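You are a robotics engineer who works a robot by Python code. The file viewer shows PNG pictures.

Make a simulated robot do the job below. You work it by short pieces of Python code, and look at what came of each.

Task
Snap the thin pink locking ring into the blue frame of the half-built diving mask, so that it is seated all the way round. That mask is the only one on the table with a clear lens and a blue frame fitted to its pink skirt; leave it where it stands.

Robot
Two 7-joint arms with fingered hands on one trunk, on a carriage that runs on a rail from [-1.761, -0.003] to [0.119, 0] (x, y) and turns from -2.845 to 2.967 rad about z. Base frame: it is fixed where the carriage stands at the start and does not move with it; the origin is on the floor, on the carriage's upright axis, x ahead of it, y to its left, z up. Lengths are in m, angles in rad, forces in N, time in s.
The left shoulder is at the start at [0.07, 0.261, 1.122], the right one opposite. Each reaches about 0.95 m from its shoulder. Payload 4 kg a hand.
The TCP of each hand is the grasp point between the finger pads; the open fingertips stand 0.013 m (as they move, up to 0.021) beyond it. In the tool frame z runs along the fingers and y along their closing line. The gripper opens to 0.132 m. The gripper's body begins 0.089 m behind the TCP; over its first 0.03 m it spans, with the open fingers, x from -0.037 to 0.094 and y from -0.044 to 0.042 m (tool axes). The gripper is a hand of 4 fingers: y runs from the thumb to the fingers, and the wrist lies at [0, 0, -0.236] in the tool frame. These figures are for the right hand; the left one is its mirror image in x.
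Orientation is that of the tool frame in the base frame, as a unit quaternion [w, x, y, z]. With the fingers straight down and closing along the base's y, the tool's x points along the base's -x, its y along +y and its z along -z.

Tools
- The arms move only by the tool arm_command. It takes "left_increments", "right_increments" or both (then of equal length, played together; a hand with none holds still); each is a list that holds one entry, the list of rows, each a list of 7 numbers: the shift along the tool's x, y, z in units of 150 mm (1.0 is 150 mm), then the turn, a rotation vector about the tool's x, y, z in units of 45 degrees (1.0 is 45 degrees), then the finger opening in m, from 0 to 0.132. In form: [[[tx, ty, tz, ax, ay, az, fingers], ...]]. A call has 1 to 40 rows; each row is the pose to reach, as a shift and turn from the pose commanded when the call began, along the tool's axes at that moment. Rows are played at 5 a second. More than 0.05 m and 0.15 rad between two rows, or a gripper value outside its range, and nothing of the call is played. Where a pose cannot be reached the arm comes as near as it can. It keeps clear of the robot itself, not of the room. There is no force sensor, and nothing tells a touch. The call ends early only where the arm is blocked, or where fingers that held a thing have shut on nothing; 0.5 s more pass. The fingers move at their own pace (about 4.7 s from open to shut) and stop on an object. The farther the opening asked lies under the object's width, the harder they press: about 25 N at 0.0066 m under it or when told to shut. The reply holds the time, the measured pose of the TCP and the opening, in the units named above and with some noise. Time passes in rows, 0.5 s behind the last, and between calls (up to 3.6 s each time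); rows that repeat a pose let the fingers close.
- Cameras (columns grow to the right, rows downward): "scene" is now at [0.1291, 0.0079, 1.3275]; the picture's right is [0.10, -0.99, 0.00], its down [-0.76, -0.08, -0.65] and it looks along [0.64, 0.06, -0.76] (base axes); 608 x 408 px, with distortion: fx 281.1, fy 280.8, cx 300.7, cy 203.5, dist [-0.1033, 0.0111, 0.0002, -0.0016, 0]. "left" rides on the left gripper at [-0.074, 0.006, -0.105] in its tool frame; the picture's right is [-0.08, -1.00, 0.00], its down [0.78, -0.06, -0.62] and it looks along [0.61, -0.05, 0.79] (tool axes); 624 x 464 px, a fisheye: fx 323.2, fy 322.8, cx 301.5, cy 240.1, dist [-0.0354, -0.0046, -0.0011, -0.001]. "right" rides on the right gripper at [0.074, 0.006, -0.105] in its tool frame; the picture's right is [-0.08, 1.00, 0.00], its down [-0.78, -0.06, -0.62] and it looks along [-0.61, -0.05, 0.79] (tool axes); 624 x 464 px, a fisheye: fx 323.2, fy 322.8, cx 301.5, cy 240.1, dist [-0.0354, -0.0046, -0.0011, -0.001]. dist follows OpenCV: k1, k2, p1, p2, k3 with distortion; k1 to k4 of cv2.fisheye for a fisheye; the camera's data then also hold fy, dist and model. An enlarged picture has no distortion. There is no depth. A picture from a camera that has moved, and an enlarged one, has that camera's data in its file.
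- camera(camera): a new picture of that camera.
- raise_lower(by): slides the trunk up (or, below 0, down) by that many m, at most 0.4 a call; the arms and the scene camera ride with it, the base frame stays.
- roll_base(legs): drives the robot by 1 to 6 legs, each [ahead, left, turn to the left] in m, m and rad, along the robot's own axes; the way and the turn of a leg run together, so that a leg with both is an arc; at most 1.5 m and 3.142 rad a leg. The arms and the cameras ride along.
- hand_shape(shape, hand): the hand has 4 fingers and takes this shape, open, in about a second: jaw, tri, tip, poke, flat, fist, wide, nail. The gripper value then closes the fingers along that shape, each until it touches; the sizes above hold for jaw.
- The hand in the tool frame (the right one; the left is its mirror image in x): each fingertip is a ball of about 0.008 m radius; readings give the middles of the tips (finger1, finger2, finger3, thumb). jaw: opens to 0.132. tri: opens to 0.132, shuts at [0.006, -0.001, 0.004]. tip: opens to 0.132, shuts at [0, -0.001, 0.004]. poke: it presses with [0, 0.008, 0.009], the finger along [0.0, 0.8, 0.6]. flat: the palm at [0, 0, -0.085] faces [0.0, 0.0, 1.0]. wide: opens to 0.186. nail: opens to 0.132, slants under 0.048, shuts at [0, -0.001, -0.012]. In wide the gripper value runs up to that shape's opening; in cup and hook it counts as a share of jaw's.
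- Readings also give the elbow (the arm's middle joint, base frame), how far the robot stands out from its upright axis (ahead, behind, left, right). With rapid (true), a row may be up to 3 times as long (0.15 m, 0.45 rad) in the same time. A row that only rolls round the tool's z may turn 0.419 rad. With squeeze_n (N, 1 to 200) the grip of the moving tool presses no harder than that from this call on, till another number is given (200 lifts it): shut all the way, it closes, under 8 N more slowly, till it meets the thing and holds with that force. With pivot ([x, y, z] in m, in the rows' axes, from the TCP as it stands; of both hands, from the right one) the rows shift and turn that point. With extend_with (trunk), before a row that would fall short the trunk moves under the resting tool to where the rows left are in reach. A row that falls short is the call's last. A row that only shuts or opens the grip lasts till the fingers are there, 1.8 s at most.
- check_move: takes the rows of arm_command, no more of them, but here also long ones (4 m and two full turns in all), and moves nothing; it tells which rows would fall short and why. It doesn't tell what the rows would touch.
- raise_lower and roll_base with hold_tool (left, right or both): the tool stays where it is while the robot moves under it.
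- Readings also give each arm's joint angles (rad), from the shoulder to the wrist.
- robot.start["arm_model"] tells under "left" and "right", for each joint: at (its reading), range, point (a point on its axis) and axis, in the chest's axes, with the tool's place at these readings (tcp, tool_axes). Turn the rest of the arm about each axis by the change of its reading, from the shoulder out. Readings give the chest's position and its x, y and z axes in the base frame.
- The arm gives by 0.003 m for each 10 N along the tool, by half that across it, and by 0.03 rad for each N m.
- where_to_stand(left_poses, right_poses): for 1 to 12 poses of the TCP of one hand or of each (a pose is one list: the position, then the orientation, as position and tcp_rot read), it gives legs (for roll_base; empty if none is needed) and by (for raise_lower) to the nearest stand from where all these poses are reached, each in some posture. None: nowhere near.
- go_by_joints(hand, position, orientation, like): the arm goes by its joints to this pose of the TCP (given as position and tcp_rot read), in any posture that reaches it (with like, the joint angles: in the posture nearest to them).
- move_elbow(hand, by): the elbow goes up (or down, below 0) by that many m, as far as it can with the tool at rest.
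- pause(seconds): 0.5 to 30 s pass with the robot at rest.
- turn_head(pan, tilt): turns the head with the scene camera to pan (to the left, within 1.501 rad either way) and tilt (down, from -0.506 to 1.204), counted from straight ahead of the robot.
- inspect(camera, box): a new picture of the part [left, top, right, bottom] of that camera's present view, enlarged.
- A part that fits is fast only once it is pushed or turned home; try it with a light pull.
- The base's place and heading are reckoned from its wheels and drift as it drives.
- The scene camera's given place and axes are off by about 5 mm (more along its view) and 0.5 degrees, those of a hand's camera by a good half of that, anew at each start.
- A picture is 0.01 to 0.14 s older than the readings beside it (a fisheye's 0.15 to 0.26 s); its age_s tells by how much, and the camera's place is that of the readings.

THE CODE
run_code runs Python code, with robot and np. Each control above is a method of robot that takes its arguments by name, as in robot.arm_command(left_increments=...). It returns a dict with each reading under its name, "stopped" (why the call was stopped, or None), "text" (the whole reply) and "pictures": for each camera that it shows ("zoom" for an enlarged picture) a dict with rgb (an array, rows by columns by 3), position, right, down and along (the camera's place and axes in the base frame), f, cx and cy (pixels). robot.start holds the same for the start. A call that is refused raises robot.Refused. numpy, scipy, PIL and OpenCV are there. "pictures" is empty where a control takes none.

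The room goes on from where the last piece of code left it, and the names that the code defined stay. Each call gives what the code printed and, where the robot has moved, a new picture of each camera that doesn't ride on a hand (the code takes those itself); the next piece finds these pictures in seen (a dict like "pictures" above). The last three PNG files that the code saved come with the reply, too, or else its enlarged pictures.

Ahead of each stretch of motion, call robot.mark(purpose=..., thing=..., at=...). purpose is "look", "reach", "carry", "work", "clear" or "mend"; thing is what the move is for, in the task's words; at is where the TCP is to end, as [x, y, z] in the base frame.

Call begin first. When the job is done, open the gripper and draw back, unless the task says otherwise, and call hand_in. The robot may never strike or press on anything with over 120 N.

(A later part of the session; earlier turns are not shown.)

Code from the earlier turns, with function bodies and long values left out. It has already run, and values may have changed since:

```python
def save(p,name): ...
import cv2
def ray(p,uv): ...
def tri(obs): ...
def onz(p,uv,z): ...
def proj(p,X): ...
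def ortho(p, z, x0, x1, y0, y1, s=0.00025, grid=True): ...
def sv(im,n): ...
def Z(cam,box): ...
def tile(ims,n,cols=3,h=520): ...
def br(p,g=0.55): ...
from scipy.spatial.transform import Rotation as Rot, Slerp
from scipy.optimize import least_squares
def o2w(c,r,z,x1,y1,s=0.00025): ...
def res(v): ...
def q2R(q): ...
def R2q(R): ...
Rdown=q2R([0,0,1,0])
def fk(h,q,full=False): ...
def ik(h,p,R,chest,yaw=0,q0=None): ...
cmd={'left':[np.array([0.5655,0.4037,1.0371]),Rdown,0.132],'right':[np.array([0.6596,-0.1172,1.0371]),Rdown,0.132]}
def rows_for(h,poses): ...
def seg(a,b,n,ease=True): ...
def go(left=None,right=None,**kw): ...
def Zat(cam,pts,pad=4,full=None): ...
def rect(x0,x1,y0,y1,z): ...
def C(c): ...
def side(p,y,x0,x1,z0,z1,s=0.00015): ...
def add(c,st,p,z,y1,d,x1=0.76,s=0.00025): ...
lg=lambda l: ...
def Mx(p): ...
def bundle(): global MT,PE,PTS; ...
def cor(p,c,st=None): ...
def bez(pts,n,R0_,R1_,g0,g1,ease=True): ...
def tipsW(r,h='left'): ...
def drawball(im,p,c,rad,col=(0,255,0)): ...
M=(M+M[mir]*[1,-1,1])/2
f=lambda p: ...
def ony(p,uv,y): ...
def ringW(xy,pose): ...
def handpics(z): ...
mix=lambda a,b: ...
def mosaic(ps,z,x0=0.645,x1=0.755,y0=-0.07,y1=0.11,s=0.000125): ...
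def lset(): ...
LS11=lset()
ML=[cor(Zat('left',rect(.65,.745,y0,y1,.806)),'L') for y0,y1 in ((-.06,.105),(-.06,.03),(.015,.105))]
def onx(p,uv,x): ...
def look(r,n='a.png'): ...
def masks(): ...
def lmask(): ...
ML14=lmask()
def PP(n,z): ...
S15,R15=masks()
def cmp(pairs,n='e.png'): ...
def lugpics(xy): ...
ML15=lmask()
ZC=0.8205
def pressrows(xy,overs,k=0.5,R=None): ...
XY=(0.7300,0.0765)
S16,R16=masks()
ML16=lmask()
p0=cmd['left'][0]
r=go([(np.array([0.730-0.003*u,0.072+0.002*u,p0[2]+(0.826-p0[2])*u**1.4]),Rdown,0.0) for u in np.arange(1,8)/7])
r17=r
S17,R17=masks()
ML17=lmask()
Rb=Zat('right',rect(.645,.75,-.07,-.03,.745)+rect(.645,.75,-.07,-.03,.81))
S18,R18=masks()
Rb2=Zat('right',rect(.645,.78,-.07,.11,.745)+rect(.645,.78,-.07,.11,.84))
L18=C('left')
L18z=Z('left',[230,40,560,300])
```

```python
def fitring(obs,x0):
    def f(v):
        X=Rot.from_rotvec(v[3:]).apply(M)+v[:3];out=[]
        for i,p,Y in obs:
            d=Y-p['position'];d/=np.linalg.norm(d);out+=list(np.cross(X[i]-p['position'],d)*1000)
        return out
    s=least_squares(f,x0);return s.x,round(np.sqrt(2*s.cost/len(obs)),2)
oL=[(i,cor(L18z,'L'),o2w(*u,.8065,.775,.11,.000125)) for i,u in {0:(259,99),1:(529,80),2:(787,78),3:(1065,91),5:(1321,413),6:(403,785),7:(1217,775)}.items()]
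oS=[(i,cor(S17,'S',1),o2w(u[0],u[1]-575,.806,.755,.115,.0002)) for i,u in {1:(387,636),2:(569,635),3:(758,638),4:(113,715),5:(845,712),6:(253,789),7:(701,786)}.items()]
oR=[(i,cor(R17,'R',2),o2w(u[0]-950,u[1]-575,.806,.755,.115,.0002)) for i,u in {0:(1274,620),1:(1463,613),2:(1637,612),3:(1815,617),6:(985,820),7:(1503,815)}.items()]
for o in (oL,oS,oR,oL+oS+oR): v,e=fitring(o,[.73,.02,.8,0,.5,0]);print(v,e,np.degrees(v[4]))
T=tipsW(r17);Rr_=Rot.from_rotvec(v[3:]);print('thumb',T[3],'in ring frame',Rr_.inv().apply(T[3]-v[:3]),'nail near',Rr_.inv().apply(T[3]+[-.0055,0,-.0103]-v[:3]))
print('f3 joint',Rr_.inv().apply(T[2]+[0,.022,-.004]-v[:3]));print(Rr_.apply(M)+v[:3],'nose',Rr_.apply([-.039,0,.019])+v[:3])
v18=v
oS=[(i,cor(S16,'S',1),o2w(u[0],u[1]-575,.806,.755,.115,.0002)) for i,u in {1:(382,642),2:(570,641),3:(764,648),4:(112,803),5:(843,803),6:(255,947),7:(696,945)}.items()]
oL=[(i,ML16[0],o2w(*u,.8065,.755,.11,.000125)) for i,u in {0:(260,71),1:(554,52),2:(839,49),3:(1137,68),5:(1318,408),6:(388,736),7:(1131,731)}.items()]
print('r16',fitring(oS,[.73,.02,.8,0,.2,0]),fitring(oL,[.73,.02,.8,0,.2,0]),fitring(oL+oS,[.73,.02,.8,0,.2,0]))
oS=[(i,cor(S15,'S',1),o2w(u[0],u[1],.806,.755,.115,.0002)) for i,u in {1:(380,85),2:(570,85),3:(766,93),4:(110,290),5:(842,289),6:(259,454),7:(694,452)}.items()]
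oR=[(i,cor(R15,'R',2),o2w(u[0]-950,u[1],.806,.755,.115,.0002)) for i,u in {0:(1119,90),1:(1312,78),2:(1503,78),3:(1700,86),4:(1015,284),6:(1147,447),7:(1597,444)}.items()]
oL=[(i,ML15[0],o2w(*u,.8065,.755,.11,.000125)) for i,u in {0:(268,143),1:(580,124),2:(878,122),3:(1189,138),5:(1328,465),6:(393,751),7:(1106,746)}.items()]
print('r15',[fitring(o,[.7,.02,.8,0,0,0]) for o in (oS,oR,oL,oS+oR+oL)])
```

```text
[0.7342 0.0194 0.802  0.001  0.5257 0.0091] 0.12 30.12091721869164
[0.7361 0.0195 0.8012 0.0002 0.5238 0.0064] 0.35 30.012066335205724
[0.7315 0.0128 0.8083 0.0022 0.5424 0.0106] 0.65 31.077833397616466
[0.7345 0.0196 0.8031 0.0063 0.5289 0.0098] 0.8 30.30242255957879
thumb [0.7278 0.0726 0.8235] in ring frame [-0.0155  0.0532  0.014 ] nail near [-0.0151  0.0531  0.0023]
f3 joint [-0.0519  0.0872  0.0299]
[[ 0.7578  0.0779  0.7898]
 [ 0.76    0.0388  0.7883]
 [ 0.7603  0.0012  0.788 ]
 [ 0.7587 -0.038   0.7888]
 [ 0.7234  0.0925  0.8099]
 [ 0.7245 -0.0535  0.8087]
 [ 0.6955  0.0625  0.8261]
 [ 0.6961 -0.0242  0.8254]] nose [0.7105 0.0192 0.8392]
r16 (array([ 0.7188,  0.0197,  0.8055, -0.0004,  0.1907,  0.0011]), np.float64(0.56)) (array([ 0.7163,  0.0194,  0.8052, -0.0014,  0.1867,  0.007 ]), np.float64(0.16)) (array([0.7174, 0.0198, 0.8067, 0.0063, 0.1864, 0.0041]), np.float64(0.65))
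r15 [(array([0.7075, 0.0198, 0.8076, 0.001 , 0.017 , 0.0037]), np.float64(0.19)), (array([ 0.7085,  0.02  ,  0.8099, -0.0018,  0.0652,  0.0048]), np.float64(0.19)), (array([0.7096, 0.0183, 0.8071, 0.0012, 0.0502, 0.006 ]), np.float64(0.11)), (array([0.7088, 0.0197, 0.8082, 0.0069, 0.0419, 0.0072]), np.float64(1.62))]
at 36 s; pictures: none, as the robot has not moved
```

```python
def rel(p,z,lugs,texts,x1=.755,x0=None):
    o=[(i,p,o2w(*u,z,x1,.11,.000125)) for i,u in lugs.items()]
    tx=[o2w(*u,z,x1,.11,.000125) if u else None for u in texts]
    TM=np.array([[0,.043,0],[-.0059,.043,0],[0,-.043,0],[-.0059,-.043,0]])
    def f(v):
        R=Rot.from_rotvec(v[3:6]);X=R.apply(M)+v[:3];Tt=R.apply(Rot.from_euler('z',v[9]).apply(TM)+v[6:9])+v[:3];out=[(v[8]+.0045)*20,v[9]*2]
        for A,Y in [(X[i],Y) for i,_,Y in o]+[(Tt[k],Y) for k,Y in enumerate(tx) if Y is not None]:
            d=Y-p['position'];d/=np.linalg.norm(d);out+=list(np.cross(A-p['position'],d)*1000)
        return out
    s=least_squares(f,[.71,.02,.805,0,0.1,0,.007,0,-.004,0],x_scale=.001);v=s.x
    return 'ring',v[:3],np.degrees(v[3:6]).round(2),'text in ring mm',(v[6:9]*1000).round(2),'yaw',round(v[9],4),'rms',round(np.sqrt(2*s.cost/(len(o)+4)),2)
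print('r11',*rel(LS11[0],.806,{0:(240,205),1:(558,183),2:(865,180),3:(1184,195),4:(122,527),5:(1306,513),6:(366,784),7:(1066,774)},[(366,355),(366,402),(1041,351),(1041,397.5)]))
print('r12',*rel(ML[0],.807,{0:(240,193),1:(555,171),2:(857,168),3:(1170,183),5:(1286,497),7:(1051,754)},[(349,345),(349,391),(1016,341.5),(1015,387)]))
print('r14',*rel(ML14[0],.807,{0:(220,196),1:(543,179),2:(860,178),3:(1195,199),5:(1315,524),7:(1053,778)},[(337,351),(337,397),(1026,358),(1024,405)]))
print('r15',*rel(ML15[0],.8065,{0:(268,143),1:(580,124),2:(878,122),3:(1189,138),5:(1328,465),6:(393,751),7:(1106,746)},[None,None,(1050,297),(1051.5,344)]))
print('r16',*rel(ML16[0],.8065,{0:(260,71),1:(554,52),2:(839,49),3:(1137,68),5:(1318,408),6:(388,736),7:(1131,731)},[None,None,(1025,235),(1031,285)]))
print('r18',*rel(cor(L18z,'L'),.8065,{0:(259,99),1:(529,80),2:(787,78),3:(1065,91),5:(1321,413),6:(403,785),7:(1217,775)},[(372,264),(374.5,313),(1003,262),(1019,310)],x1=.775))
X=Rr_.apply(M)+v18[:3]
tile([br(Zat(c,[X[i]+d for d in ([.008,.008,.004],[-.008,-.008,-.004])],pad=2),.7) for c,i in (('left',0),('left',1),('left',3),('left',5),('left',7),('right',5))],'a.png',3,624)
```

```text
r11 ring [0.7034 0.0209 0.8077] [ 0.17 -0.95  0.55] text in ring mm [ 6.19  0.96 -3.97] yaw -0.005 rms 0.08
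r12 ring [0.7042 0.0217 0.807 ] [ 0.18 -1.11  0.59] text in ring mm [ 6.11  0.82 -4.21] yaw -0.0062 rms 0.11
r14 ring [0.7039 0.0243 0.8092] [-1.92 -2.14  0.56] text in ring mm [ 5.47 -0.22 -4.58] yaw -0.0033 rms 0.13
r15 ring [0.7096 0.0183 0.8071] [0.07 2.88 0.34] text in ring mm [ 5.67 -0.51 -4.79] yaw -0.0121 rms 0.09
r16 ring [0.7163 0.0194 0.8052] [-0.08 10.7   0.4 ] text in ring mm [ 6.66  0.02 -4.06] yaw -0.0251 rms 0.13
r18 ring [0.7342 0.0194 0.8021] [ 0.06 30.11  0.52] text in ring mm [ 5.79 -0.28 -4.31] yaw -0.0056 rms 0.1
at 36 s; pictures: a.png
```

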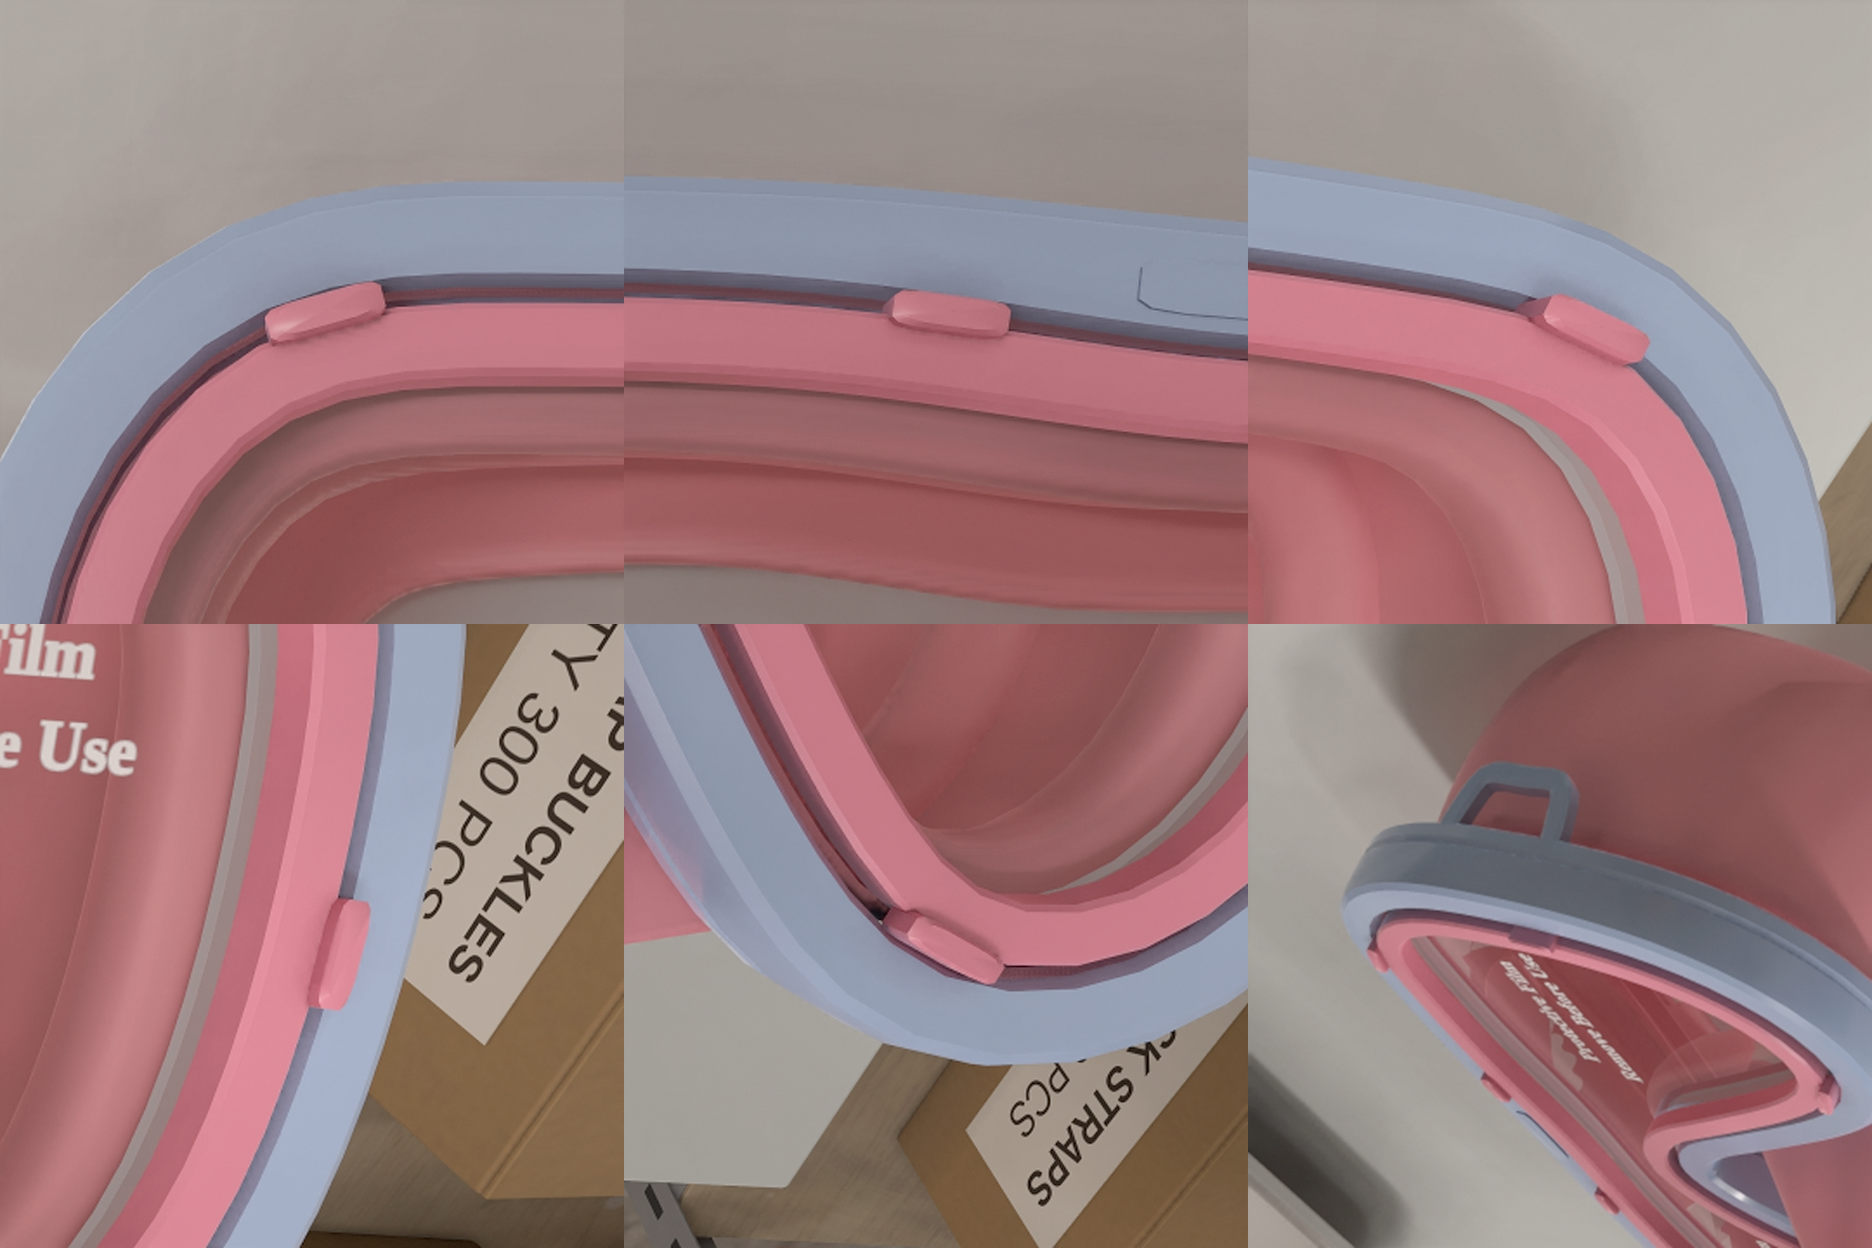

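```python
def inring(p,v):
    R=Rot.from_rotvec(v[3:6]).inv();q=dict(p);q['position']=R.apply(p['position']-v[:3])
    for k in ('right','down','along'): q[k]=R.apply(p[k])
    return q
def patch(ps,v,cx,cy,z=-0.0015,w=0.008,s=0.00004):
    best=None
    for p in ps:
        q=inring(p,v);uv=proj(q,np.array(rect(cx-w*.7,cx+w*.7,cy-w*.7,cy+w*.7,z)))
        ok=(uv>0).all() and (uv[:,0]<p['rgb'].shape[1]).all() and (uv[:,1]<p['rgb'].shape[0]).all()
        sc=p['f']*(1 if ok else 0.01)
        if best is None or sc>best[0]: best=(sc,q)
    q=best[1];im=ortho(dict(q,rgb=br(q,.7)),z,cx-w,cx+w,cy-w,cy+w,s,False)[:400,:400].copy()
    d=np.array([cx,cy,z])-q['position'];cv2.putText(im,'%.2f %.2f'%(d[0]/-d[2],d[1]/-d[2]),(5,15),0,.5,(255,255,0))
    cv2.drawMarker(im,(200,200),(0,255,0),0,8);return im
SP=[(0.003,0.073),(0.029,0.038),(0.029,-0.038),(0.0,-0.073),(-0.045,-0.052)]
D=np.radians
v11=np.r_[0.7034,0.0209,0.8077,D([0.17,-0.95,0.55])];v12=np.r_[0.7042,0.0217,0.807,D([0.18,-1.11,0.59])];v14=np.r_[0.7039,0.0243,0.8092,D([-1.92,-2.14,0.56])];v18L=np.r_[0.7342,0.0194,0.8021,D([0.06,30.11,0.52])]
def spotpics(v):
    R=Rot.from_rotvec(v[3:6]);return [cor(Zat('left',R.apply(rect(x-.01,x+.01,y-.01,y+.01,0))+v[:3],pad=2),'L') for x,y in SP]
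P18=spotpics(v18L)
sv(np.vstack([np.hstack([patch(ps,v,*c) for c in SP]) for ps,v in ((LS11,v11),(ML,v12),(ML14,v14),(P18,v18L))]),'a.png')
```

```text
at 36 s; pictures: a.png
```

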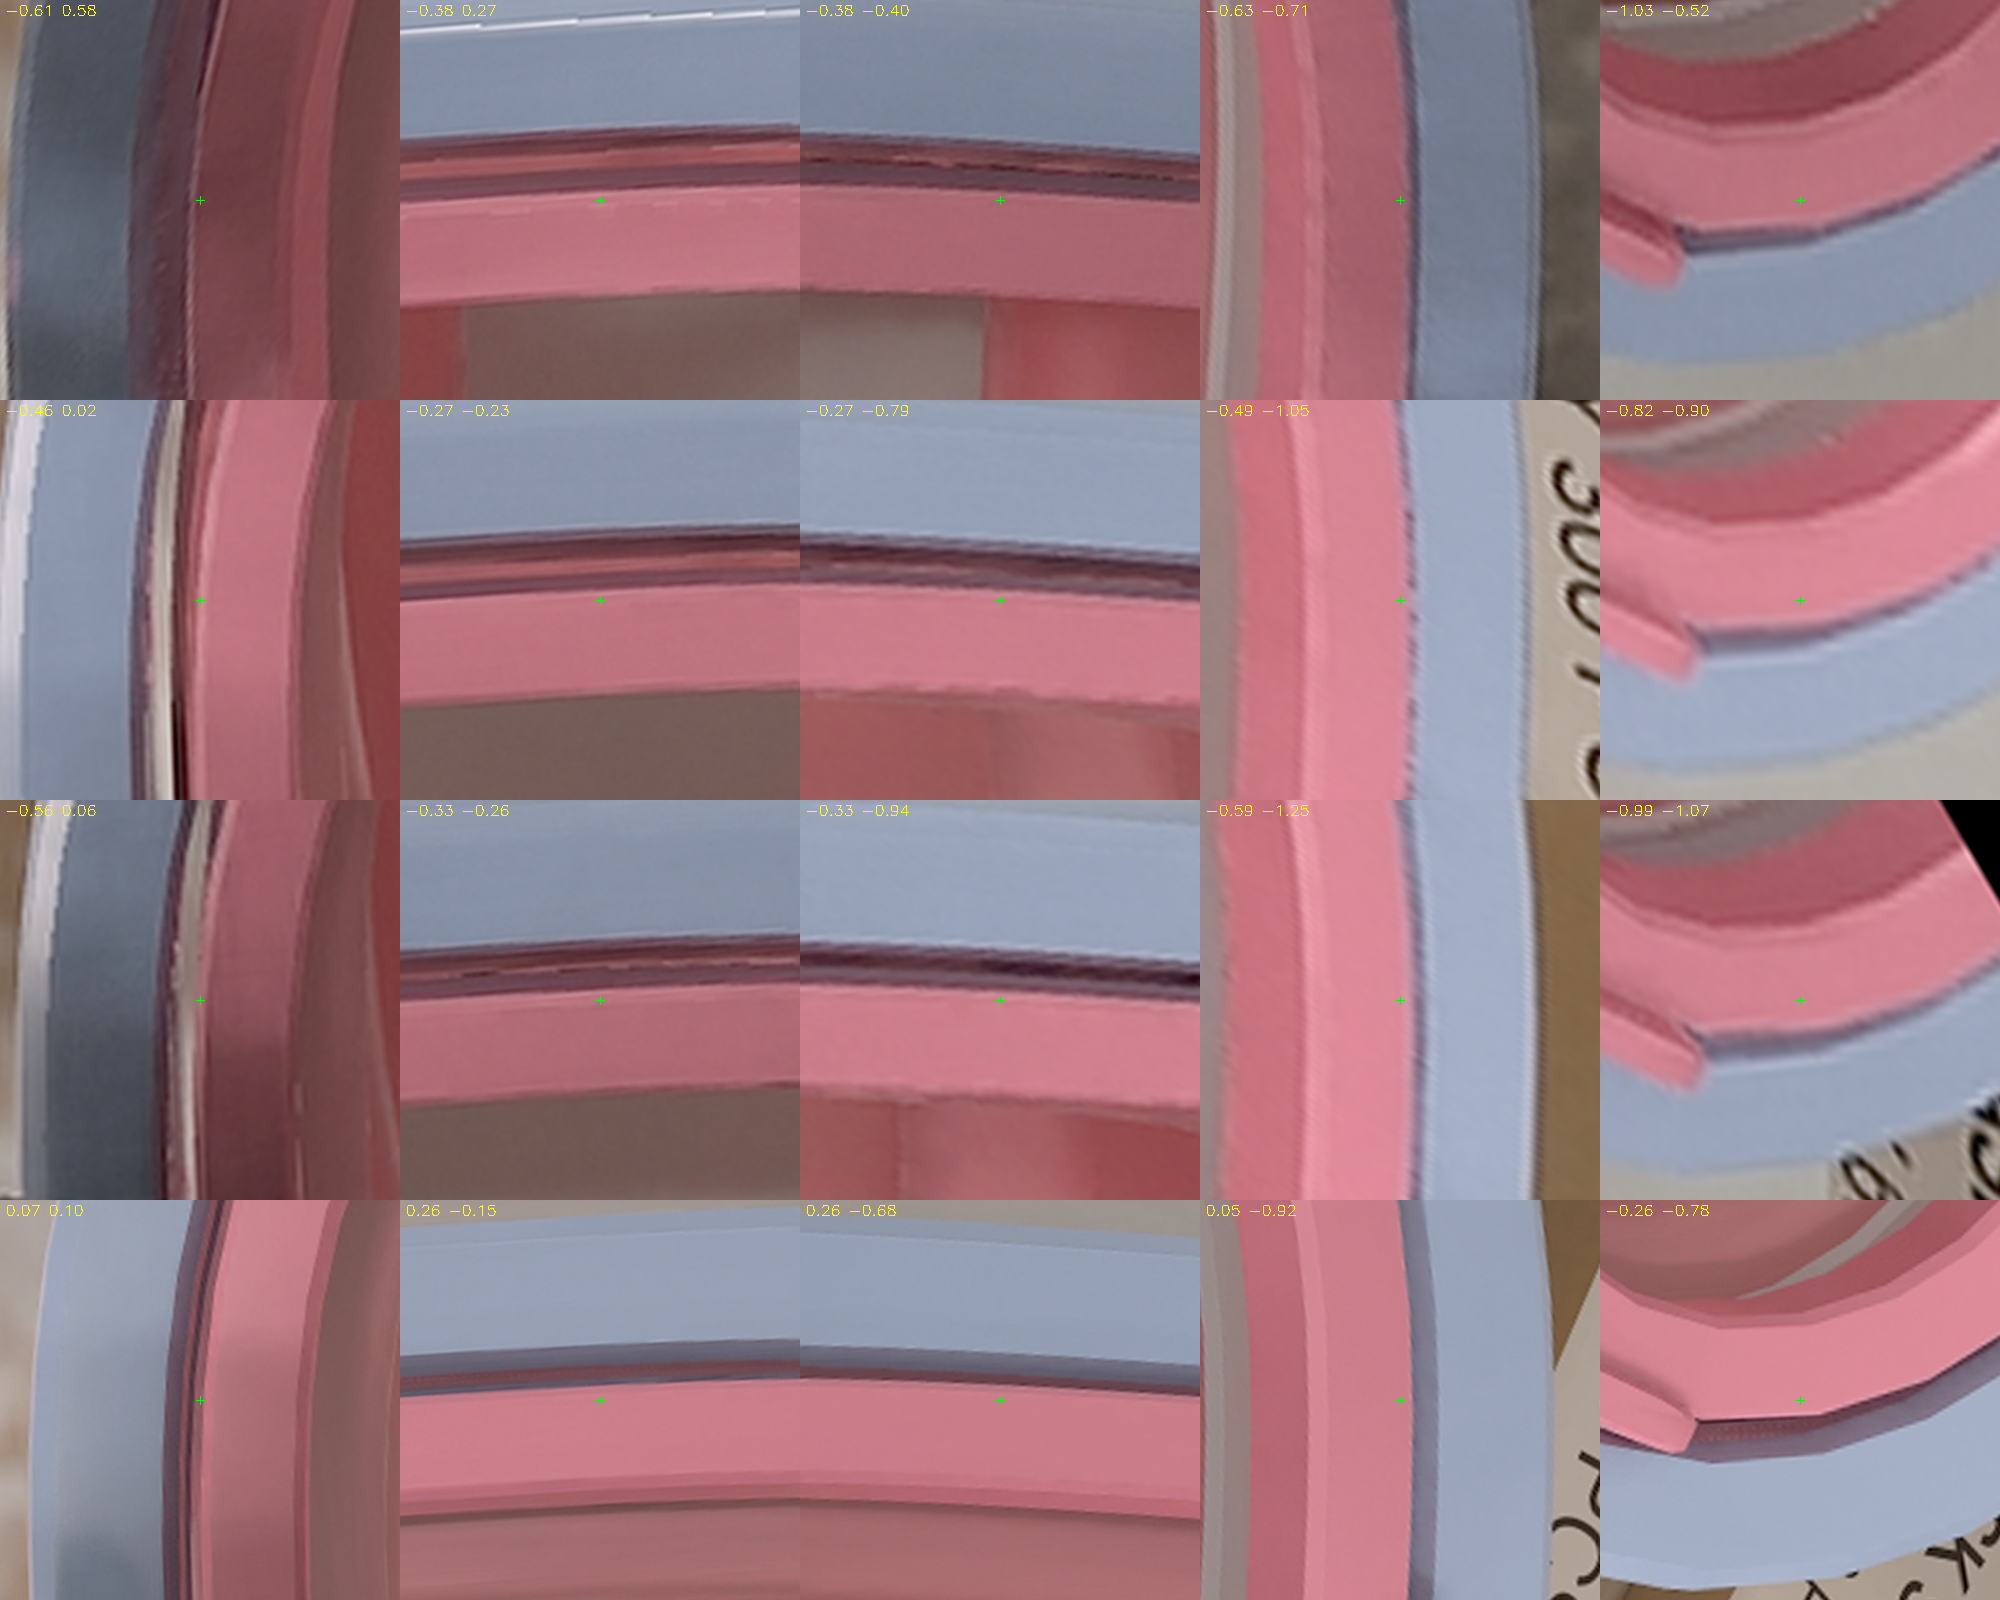

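```python
th=[0,10.7,30.2];px=np.polyfit(th,[0.7062,0.7174,0.7345],2);pz=np.polyfit(th,[0.8075,0.8062,0.8025],2)
def tcp_at(t):
    n=Rot.from_euler('y',t,degrees=True).apply([-0.026,0,-0.0042])+[np.polyval(px,t),0.0735,np.polyval(pz,t)]
    return n+[0.0055,0,0.0143]
path=[(np.array([0.7215,0.074,0.826]),Rdown,0.0)]+[(tcp_at(t),Rdown,0.0) for t in (30,26,21.5,17,13,9.5,6.5,4,2)]+[(tcp_at(0.8)+[0,0,0.0003],Rdown,0.0)]
print(np.array([p[0] for p in path]))
robot.mark(purpose='mend',thing='diving mask',at=list(path[-1][0]))
r=go(path);r19=r
S19,R19=masks();cmp([(S19,R19)]);ML19=lmask();sv(mosaic(ML19,0.8065),'c.png');tile([S19,br(R19,.75)],'a.png',2,640)
```

```text
[[0.7215 0.074  0.826 ]
 [0.7152 0.0735 0.8262]
 [0.7115 0.0735 0.8254]
 [0.7072 0.0735 0.8243]
 [0.7028 0.0735 0.8231]
 [0.6989 0.0735 0.8219]
 [0.6954 0.0735 0.8208]
 [0.6923 0.0735 0.8198]
 [0.6898 0.0735 0.819 ]
 [0.6878 0.0735 0.8183]
 [0.6865 0.0735 0.8182]]
left t 38.6 pos [0.6857, 0.0723, 0.8183] err mm [-0.8 -1.2  0.1] rot err [ 0.    -0.002 -0.002] open 0.0 tips [[-0.0237, 0.011, -0.0336], [0.0, 0.0127, -0.0323], [0.0234, 0.0113, -0.0324], [0.0008, -0.0005, 0.0026]] chest z 1.1223
at 39 s; pictures: scene, e.png, c.png, a.png
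```

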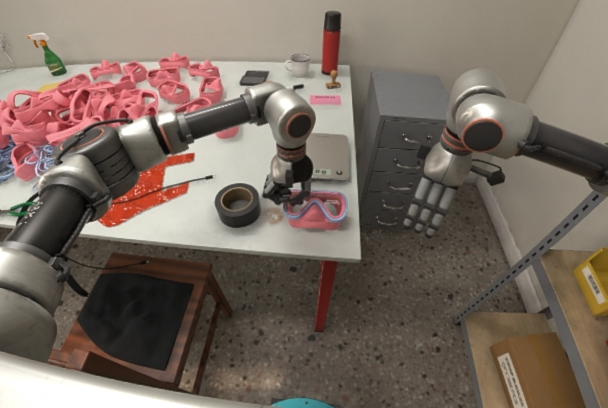

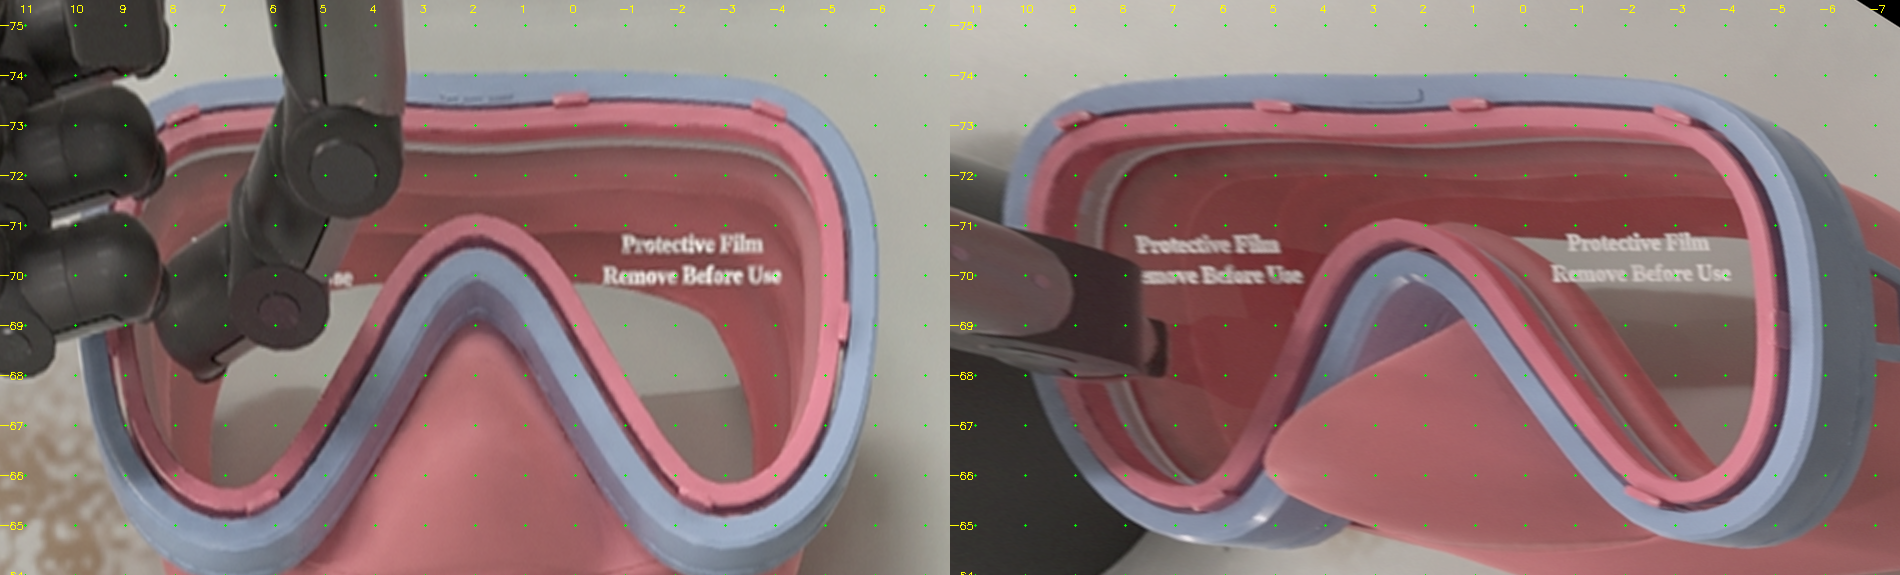

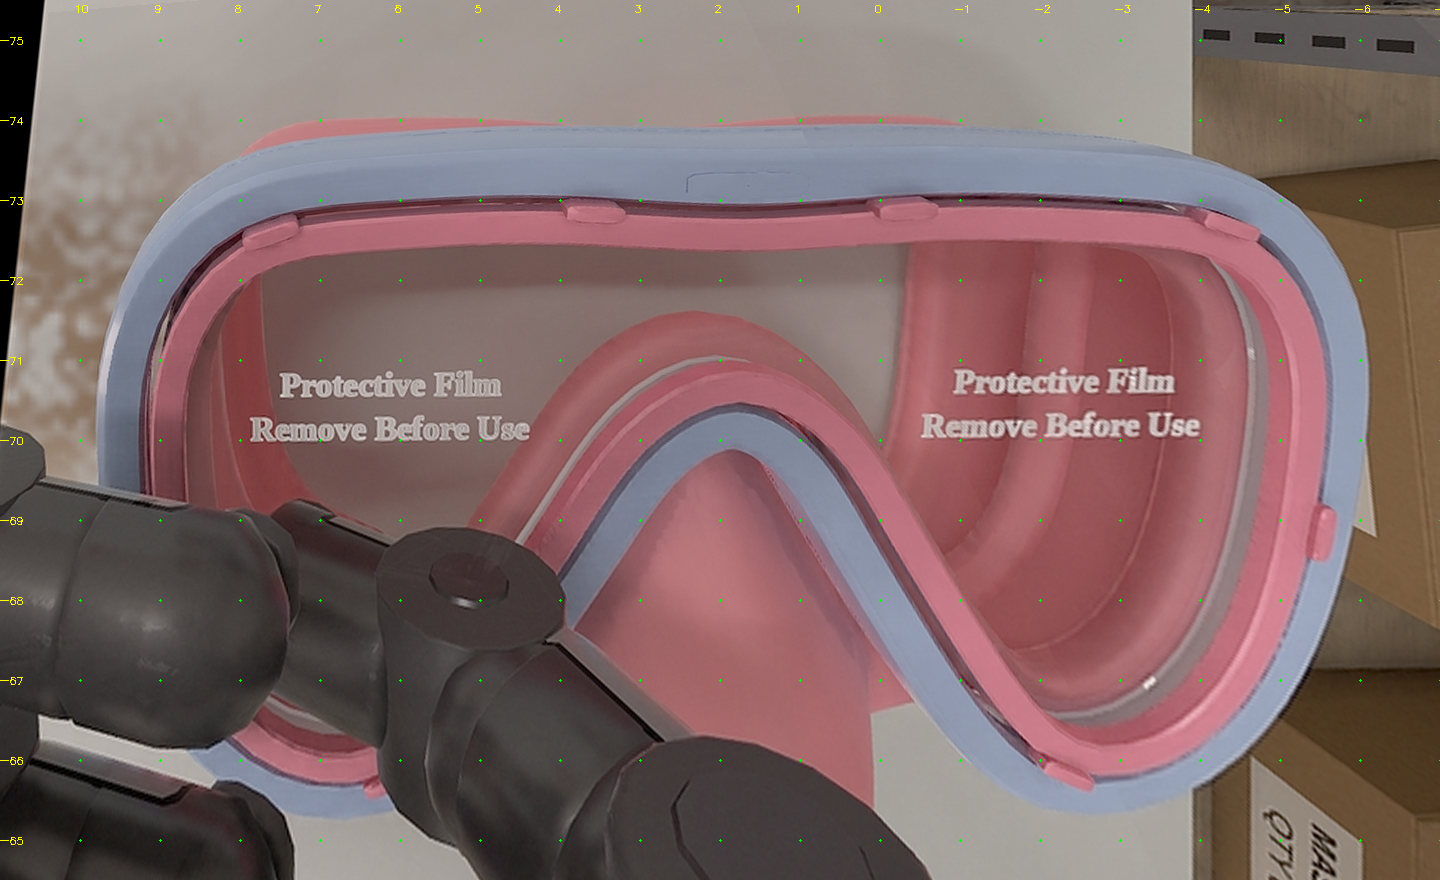

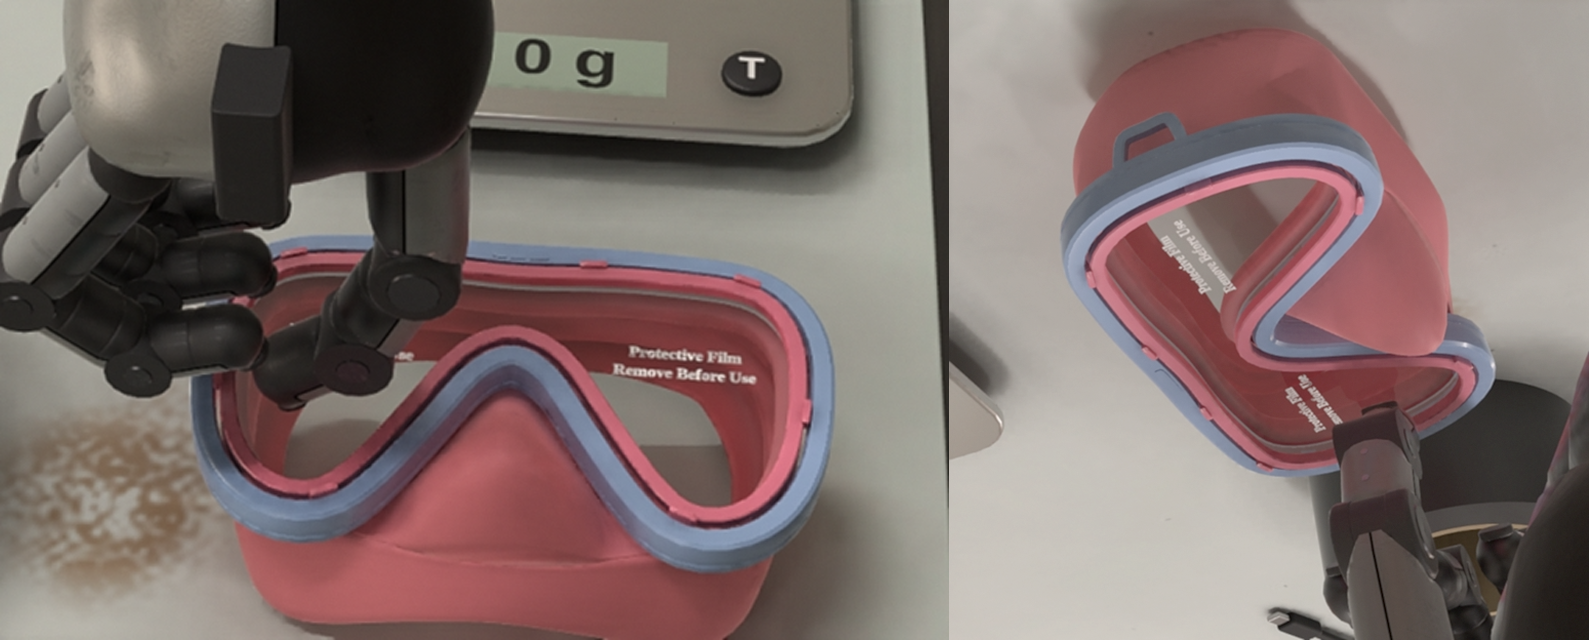

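```python
print('r19',*rel(ML19[0],.8065,{0:(271,233),1:(596,211),2:(908,208),3:(1231,225),5:(1325,532),7:(1070,777)},[(390,385),(390,429),(1064,381),(1060,426)]))
def fitSR(S_,R_,dS,dR,r0=0):
    oS=[(i,cor(S_,'S',1),o2w(u[0],u[1]-r0,.806,.755,.115,.0002)) for i,u in dS.items()]
    oR=[(i,cor(R_,'R',2),o2w(u[0]-950,u[1]-r0,.806,.755,.115,.0002)) for i,u in dR.items()]
    for o in (oS,oR,oS+oR):
        v,e=fitring(o,[.7,.02,.807,0,0,0]);print(v[:3],np.degrees(v[3:]).round(2),e)
    return v
fitSR(S19,R19,{0:(184,114),2:(571,98),3:(768,108),5:(843,322),6:(262,501),7:(697,499)},{0:(1072,120),1:(1271,106),2:(1467,104),3:(1670,114),6:(1210,499),7:(1642,496)})
S19b,R19b=masks();print(robot.camera(camera='scene').get('time_s'),S19b['age_s']);cmp([(S19,R19),(S19b,R19b)])
```

```text
r19 ring [0.7002 0.018  0.8082] [ 0.15 -4.9   0.49] text in ring mm [ 5.48 -0.1  -4.44] yaw -0.0048 rms 0.09
[0.7006 0.0195 0.8088] [-0.04 -5.01  0.46] 0.2
[0.7003 0.0211 0.8095] [ 0.05 -5.2   0.53] 0.09
[0.6997 0.0196 0.8103] [-0.04 -5.15  0.44] 0.34
None 0.085
at 39 s; pictures: e.png
```

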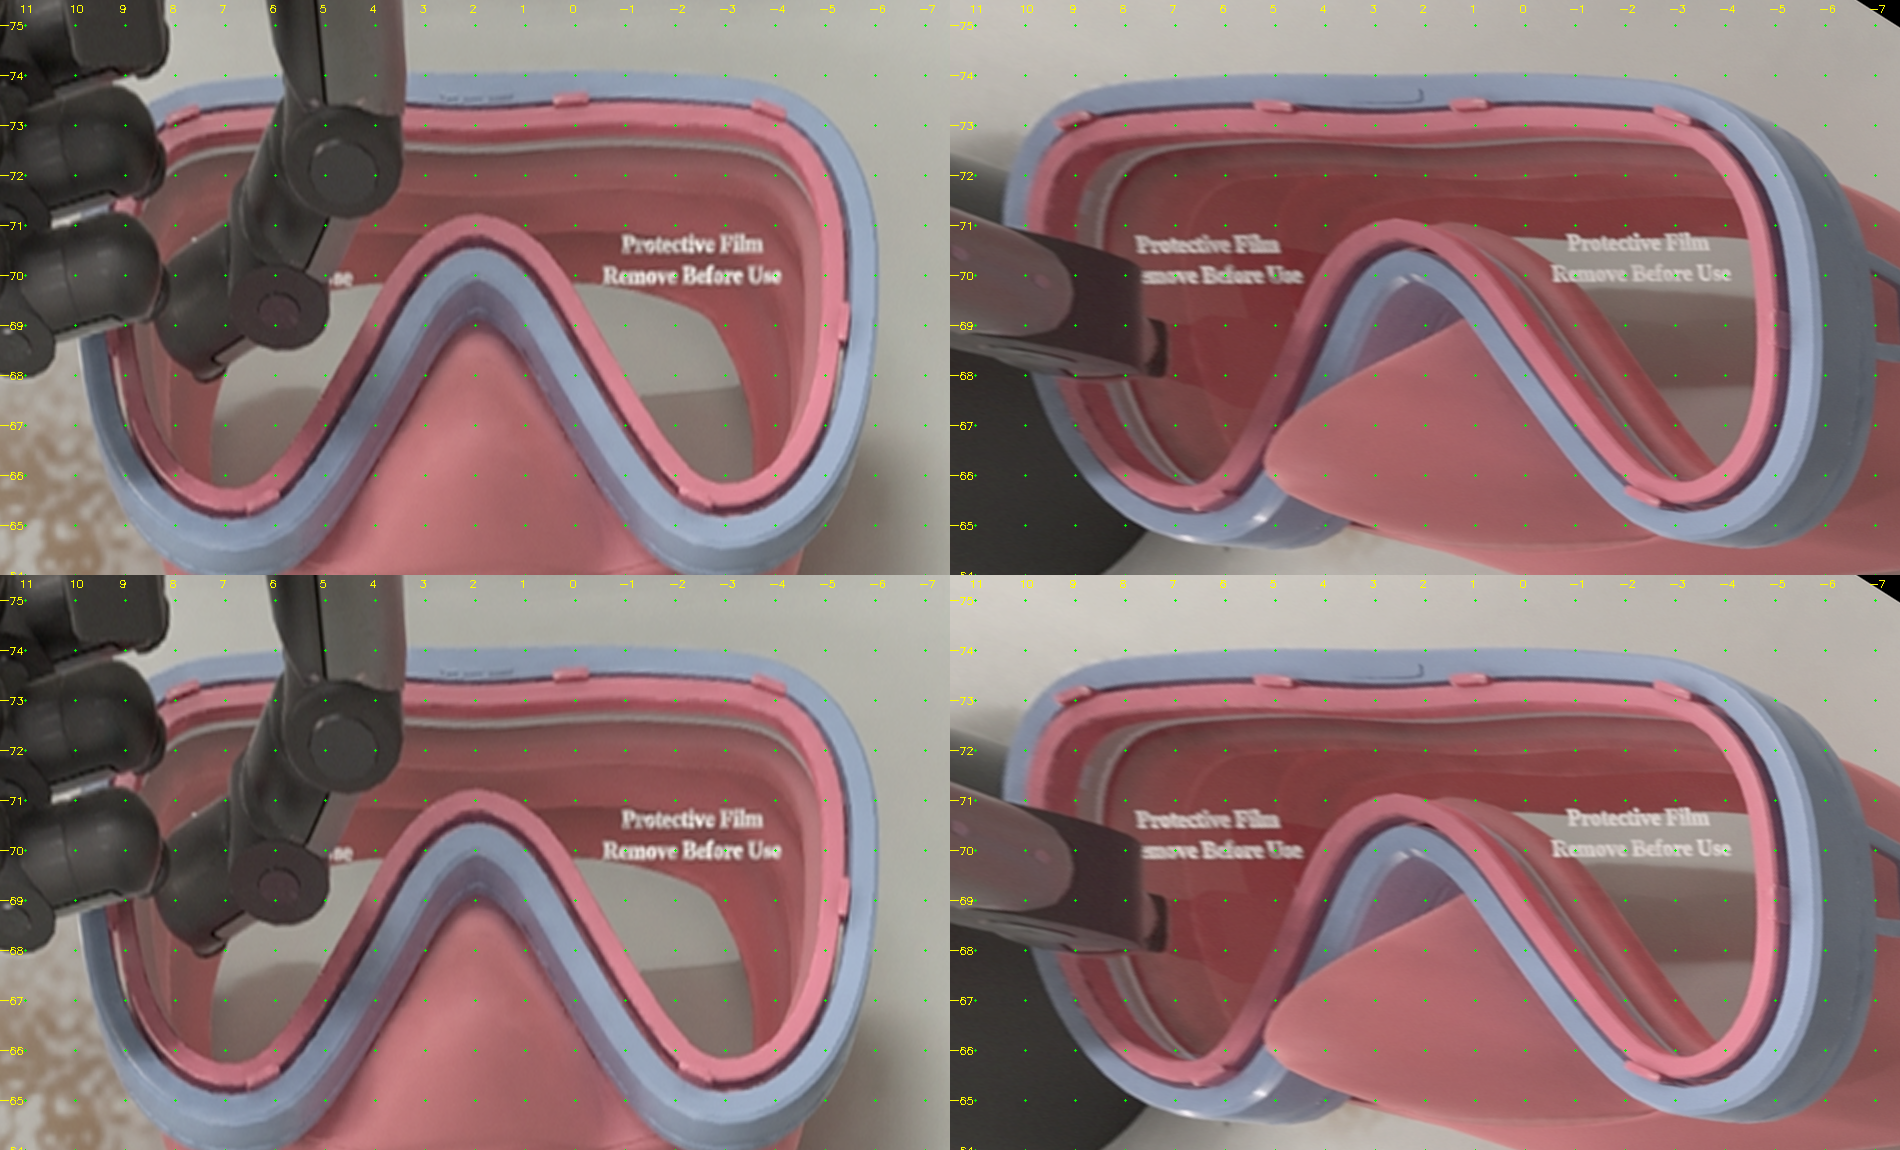

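```python
XY=(0.6915,-0.0520)
robot.mark(purpose='reach',thing='pink locking ring',at=[XY[0],XY[1],0.823])
p0=cmd['left'][0]
path=bez([p0,p0+[0.004,0.002,0.028],[0.715,0.015,0.835],[XY[0],XY[1],0.845],[XY[0],XY[1],0.823]],9,Rdown,Rdown,0,0);print(np.array([p[0] for p in path]))
r=go(path);r20=r
V20=look(r);S20,R20=masks();cmp([(S19,R19),(S20,R20)])
```

```text
[[ 0.6882  0.0722  0.8252]
 [ 0.6917  0.0647  0.8317]
 [ 0.696   0.0489  0.8361]
 [ 0.6991  0.0259  0.8382]
 [ 0.6996 -0.0003  0.8384]
 [ 0.6975 -0.0242  0.8369]
 [ 0.6944 -0.0413  0.8335]
 [ 0.6921 -0.05    0.8285]
 [ 0.6915 -0.052   0.823 ]]
left t 40.8 pos [0.6906, -0.0538, 0.8233] err mm [-0.9 -1.8  0.3] rot err [ 0.     0.    -0.002] open 0.0 tips [[-0.0237, 0.011, -0.0336], [0.0, 0.0127, -0.0323], [0.0234, 0.0113, -0.0324], [0.0001, 0.0008, 0.0028]] chest z 1.1223
thumb [ 0.6905 -0.053   0.8205]
at 41 s; pictures: scene, a.png, e.png
```

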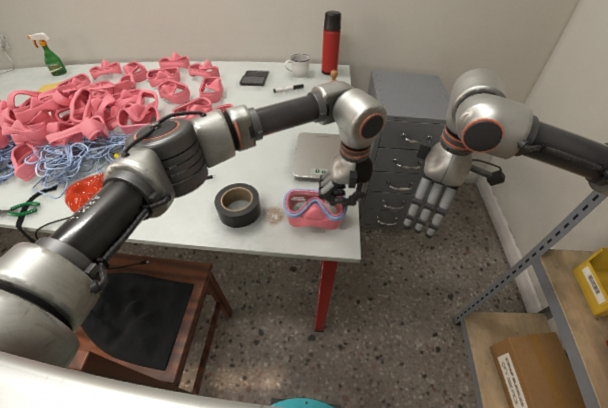

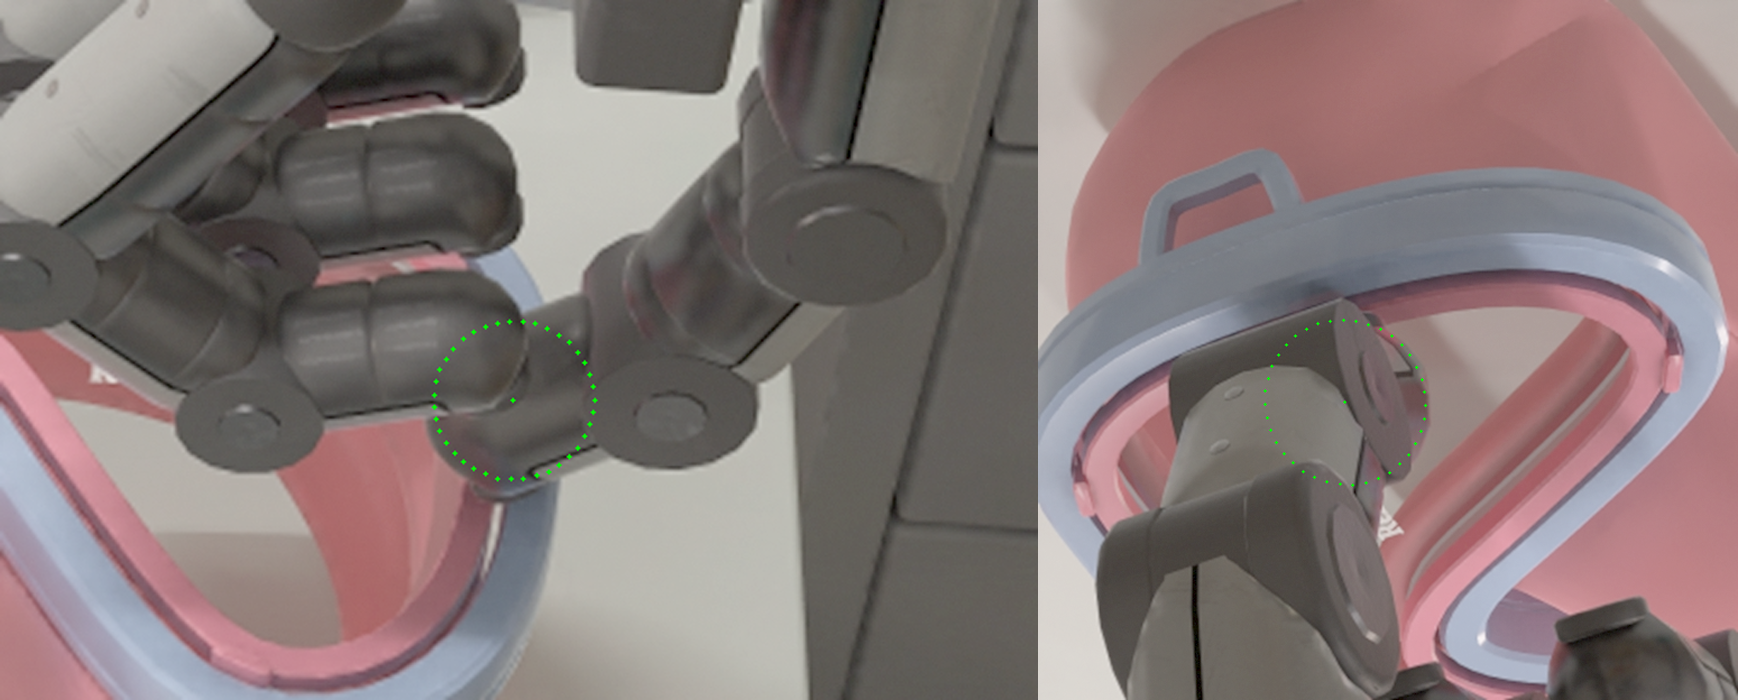

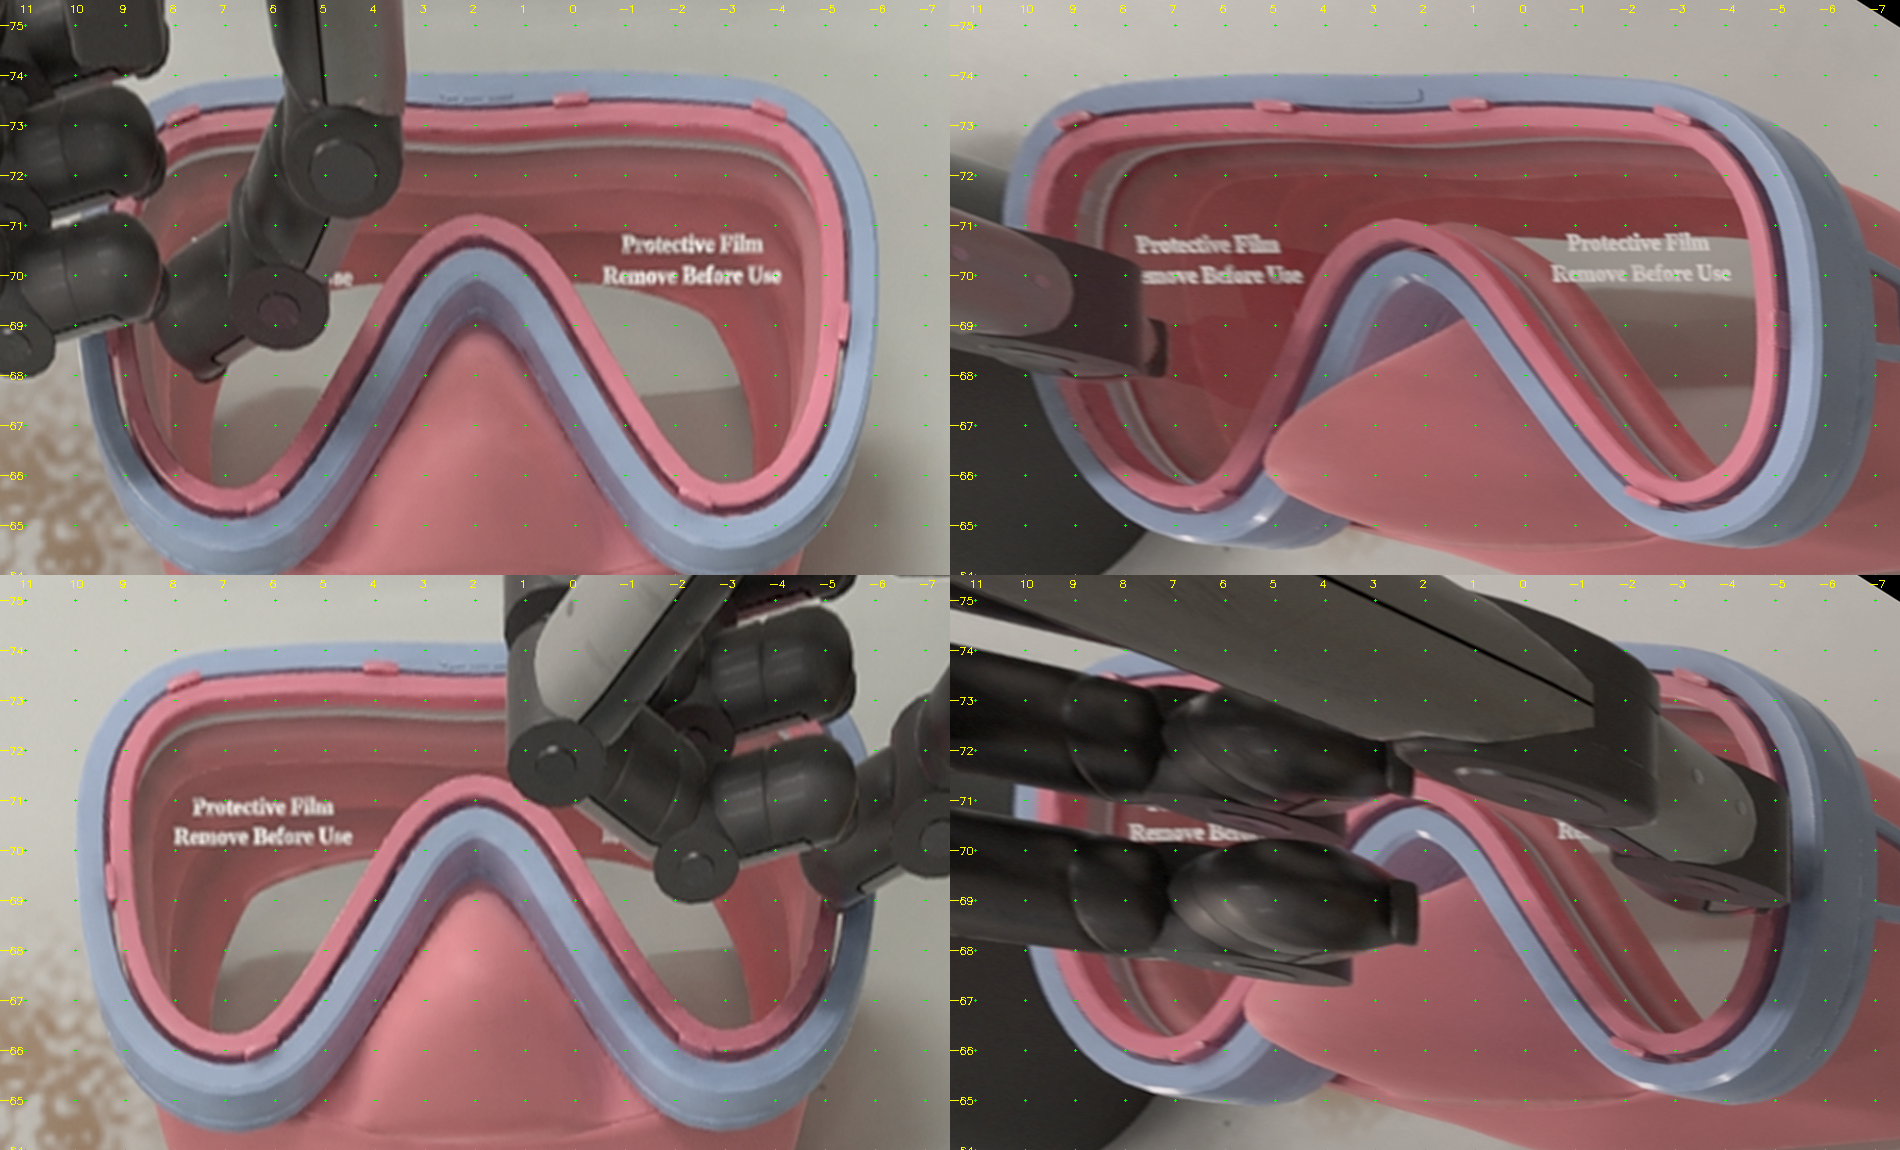

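```python
XY=(0.6935,-0.0498)
robot.mark(purpose='work',thing='pink locking ring',at=[XY[0],XY[1]-0.003,ZC-0.009])
r=go(pressrows(XY,(-0.002,0.001,0.005,0.009),k=0.35));r21=r
V21=look(r);S21,R21=masks();cmp([(S20,R20),(S21,R21)]);ML21=lmask();sv(mosaic(ML21,0.8065),'c.png')
```

```text
left t 42.1 pos [0.6927, -0.0543, 0.8168] err mm [-0.8 -1.4  5.3] rot err [-0.002 -0.002  0.   ] open 0.0 tips [[-0.0237, 0.011, -0.0336], [0.0, 0.0127, -0.0323], [0.0234, 0.0113, -0.0324], [0.0001, 0.0054, 0.0011]] chest z 1.1213
thumb [ 0.6926 -0.0489  0.8157]
at 42 s; pictures: scene, a.png, e.png, c.png
```

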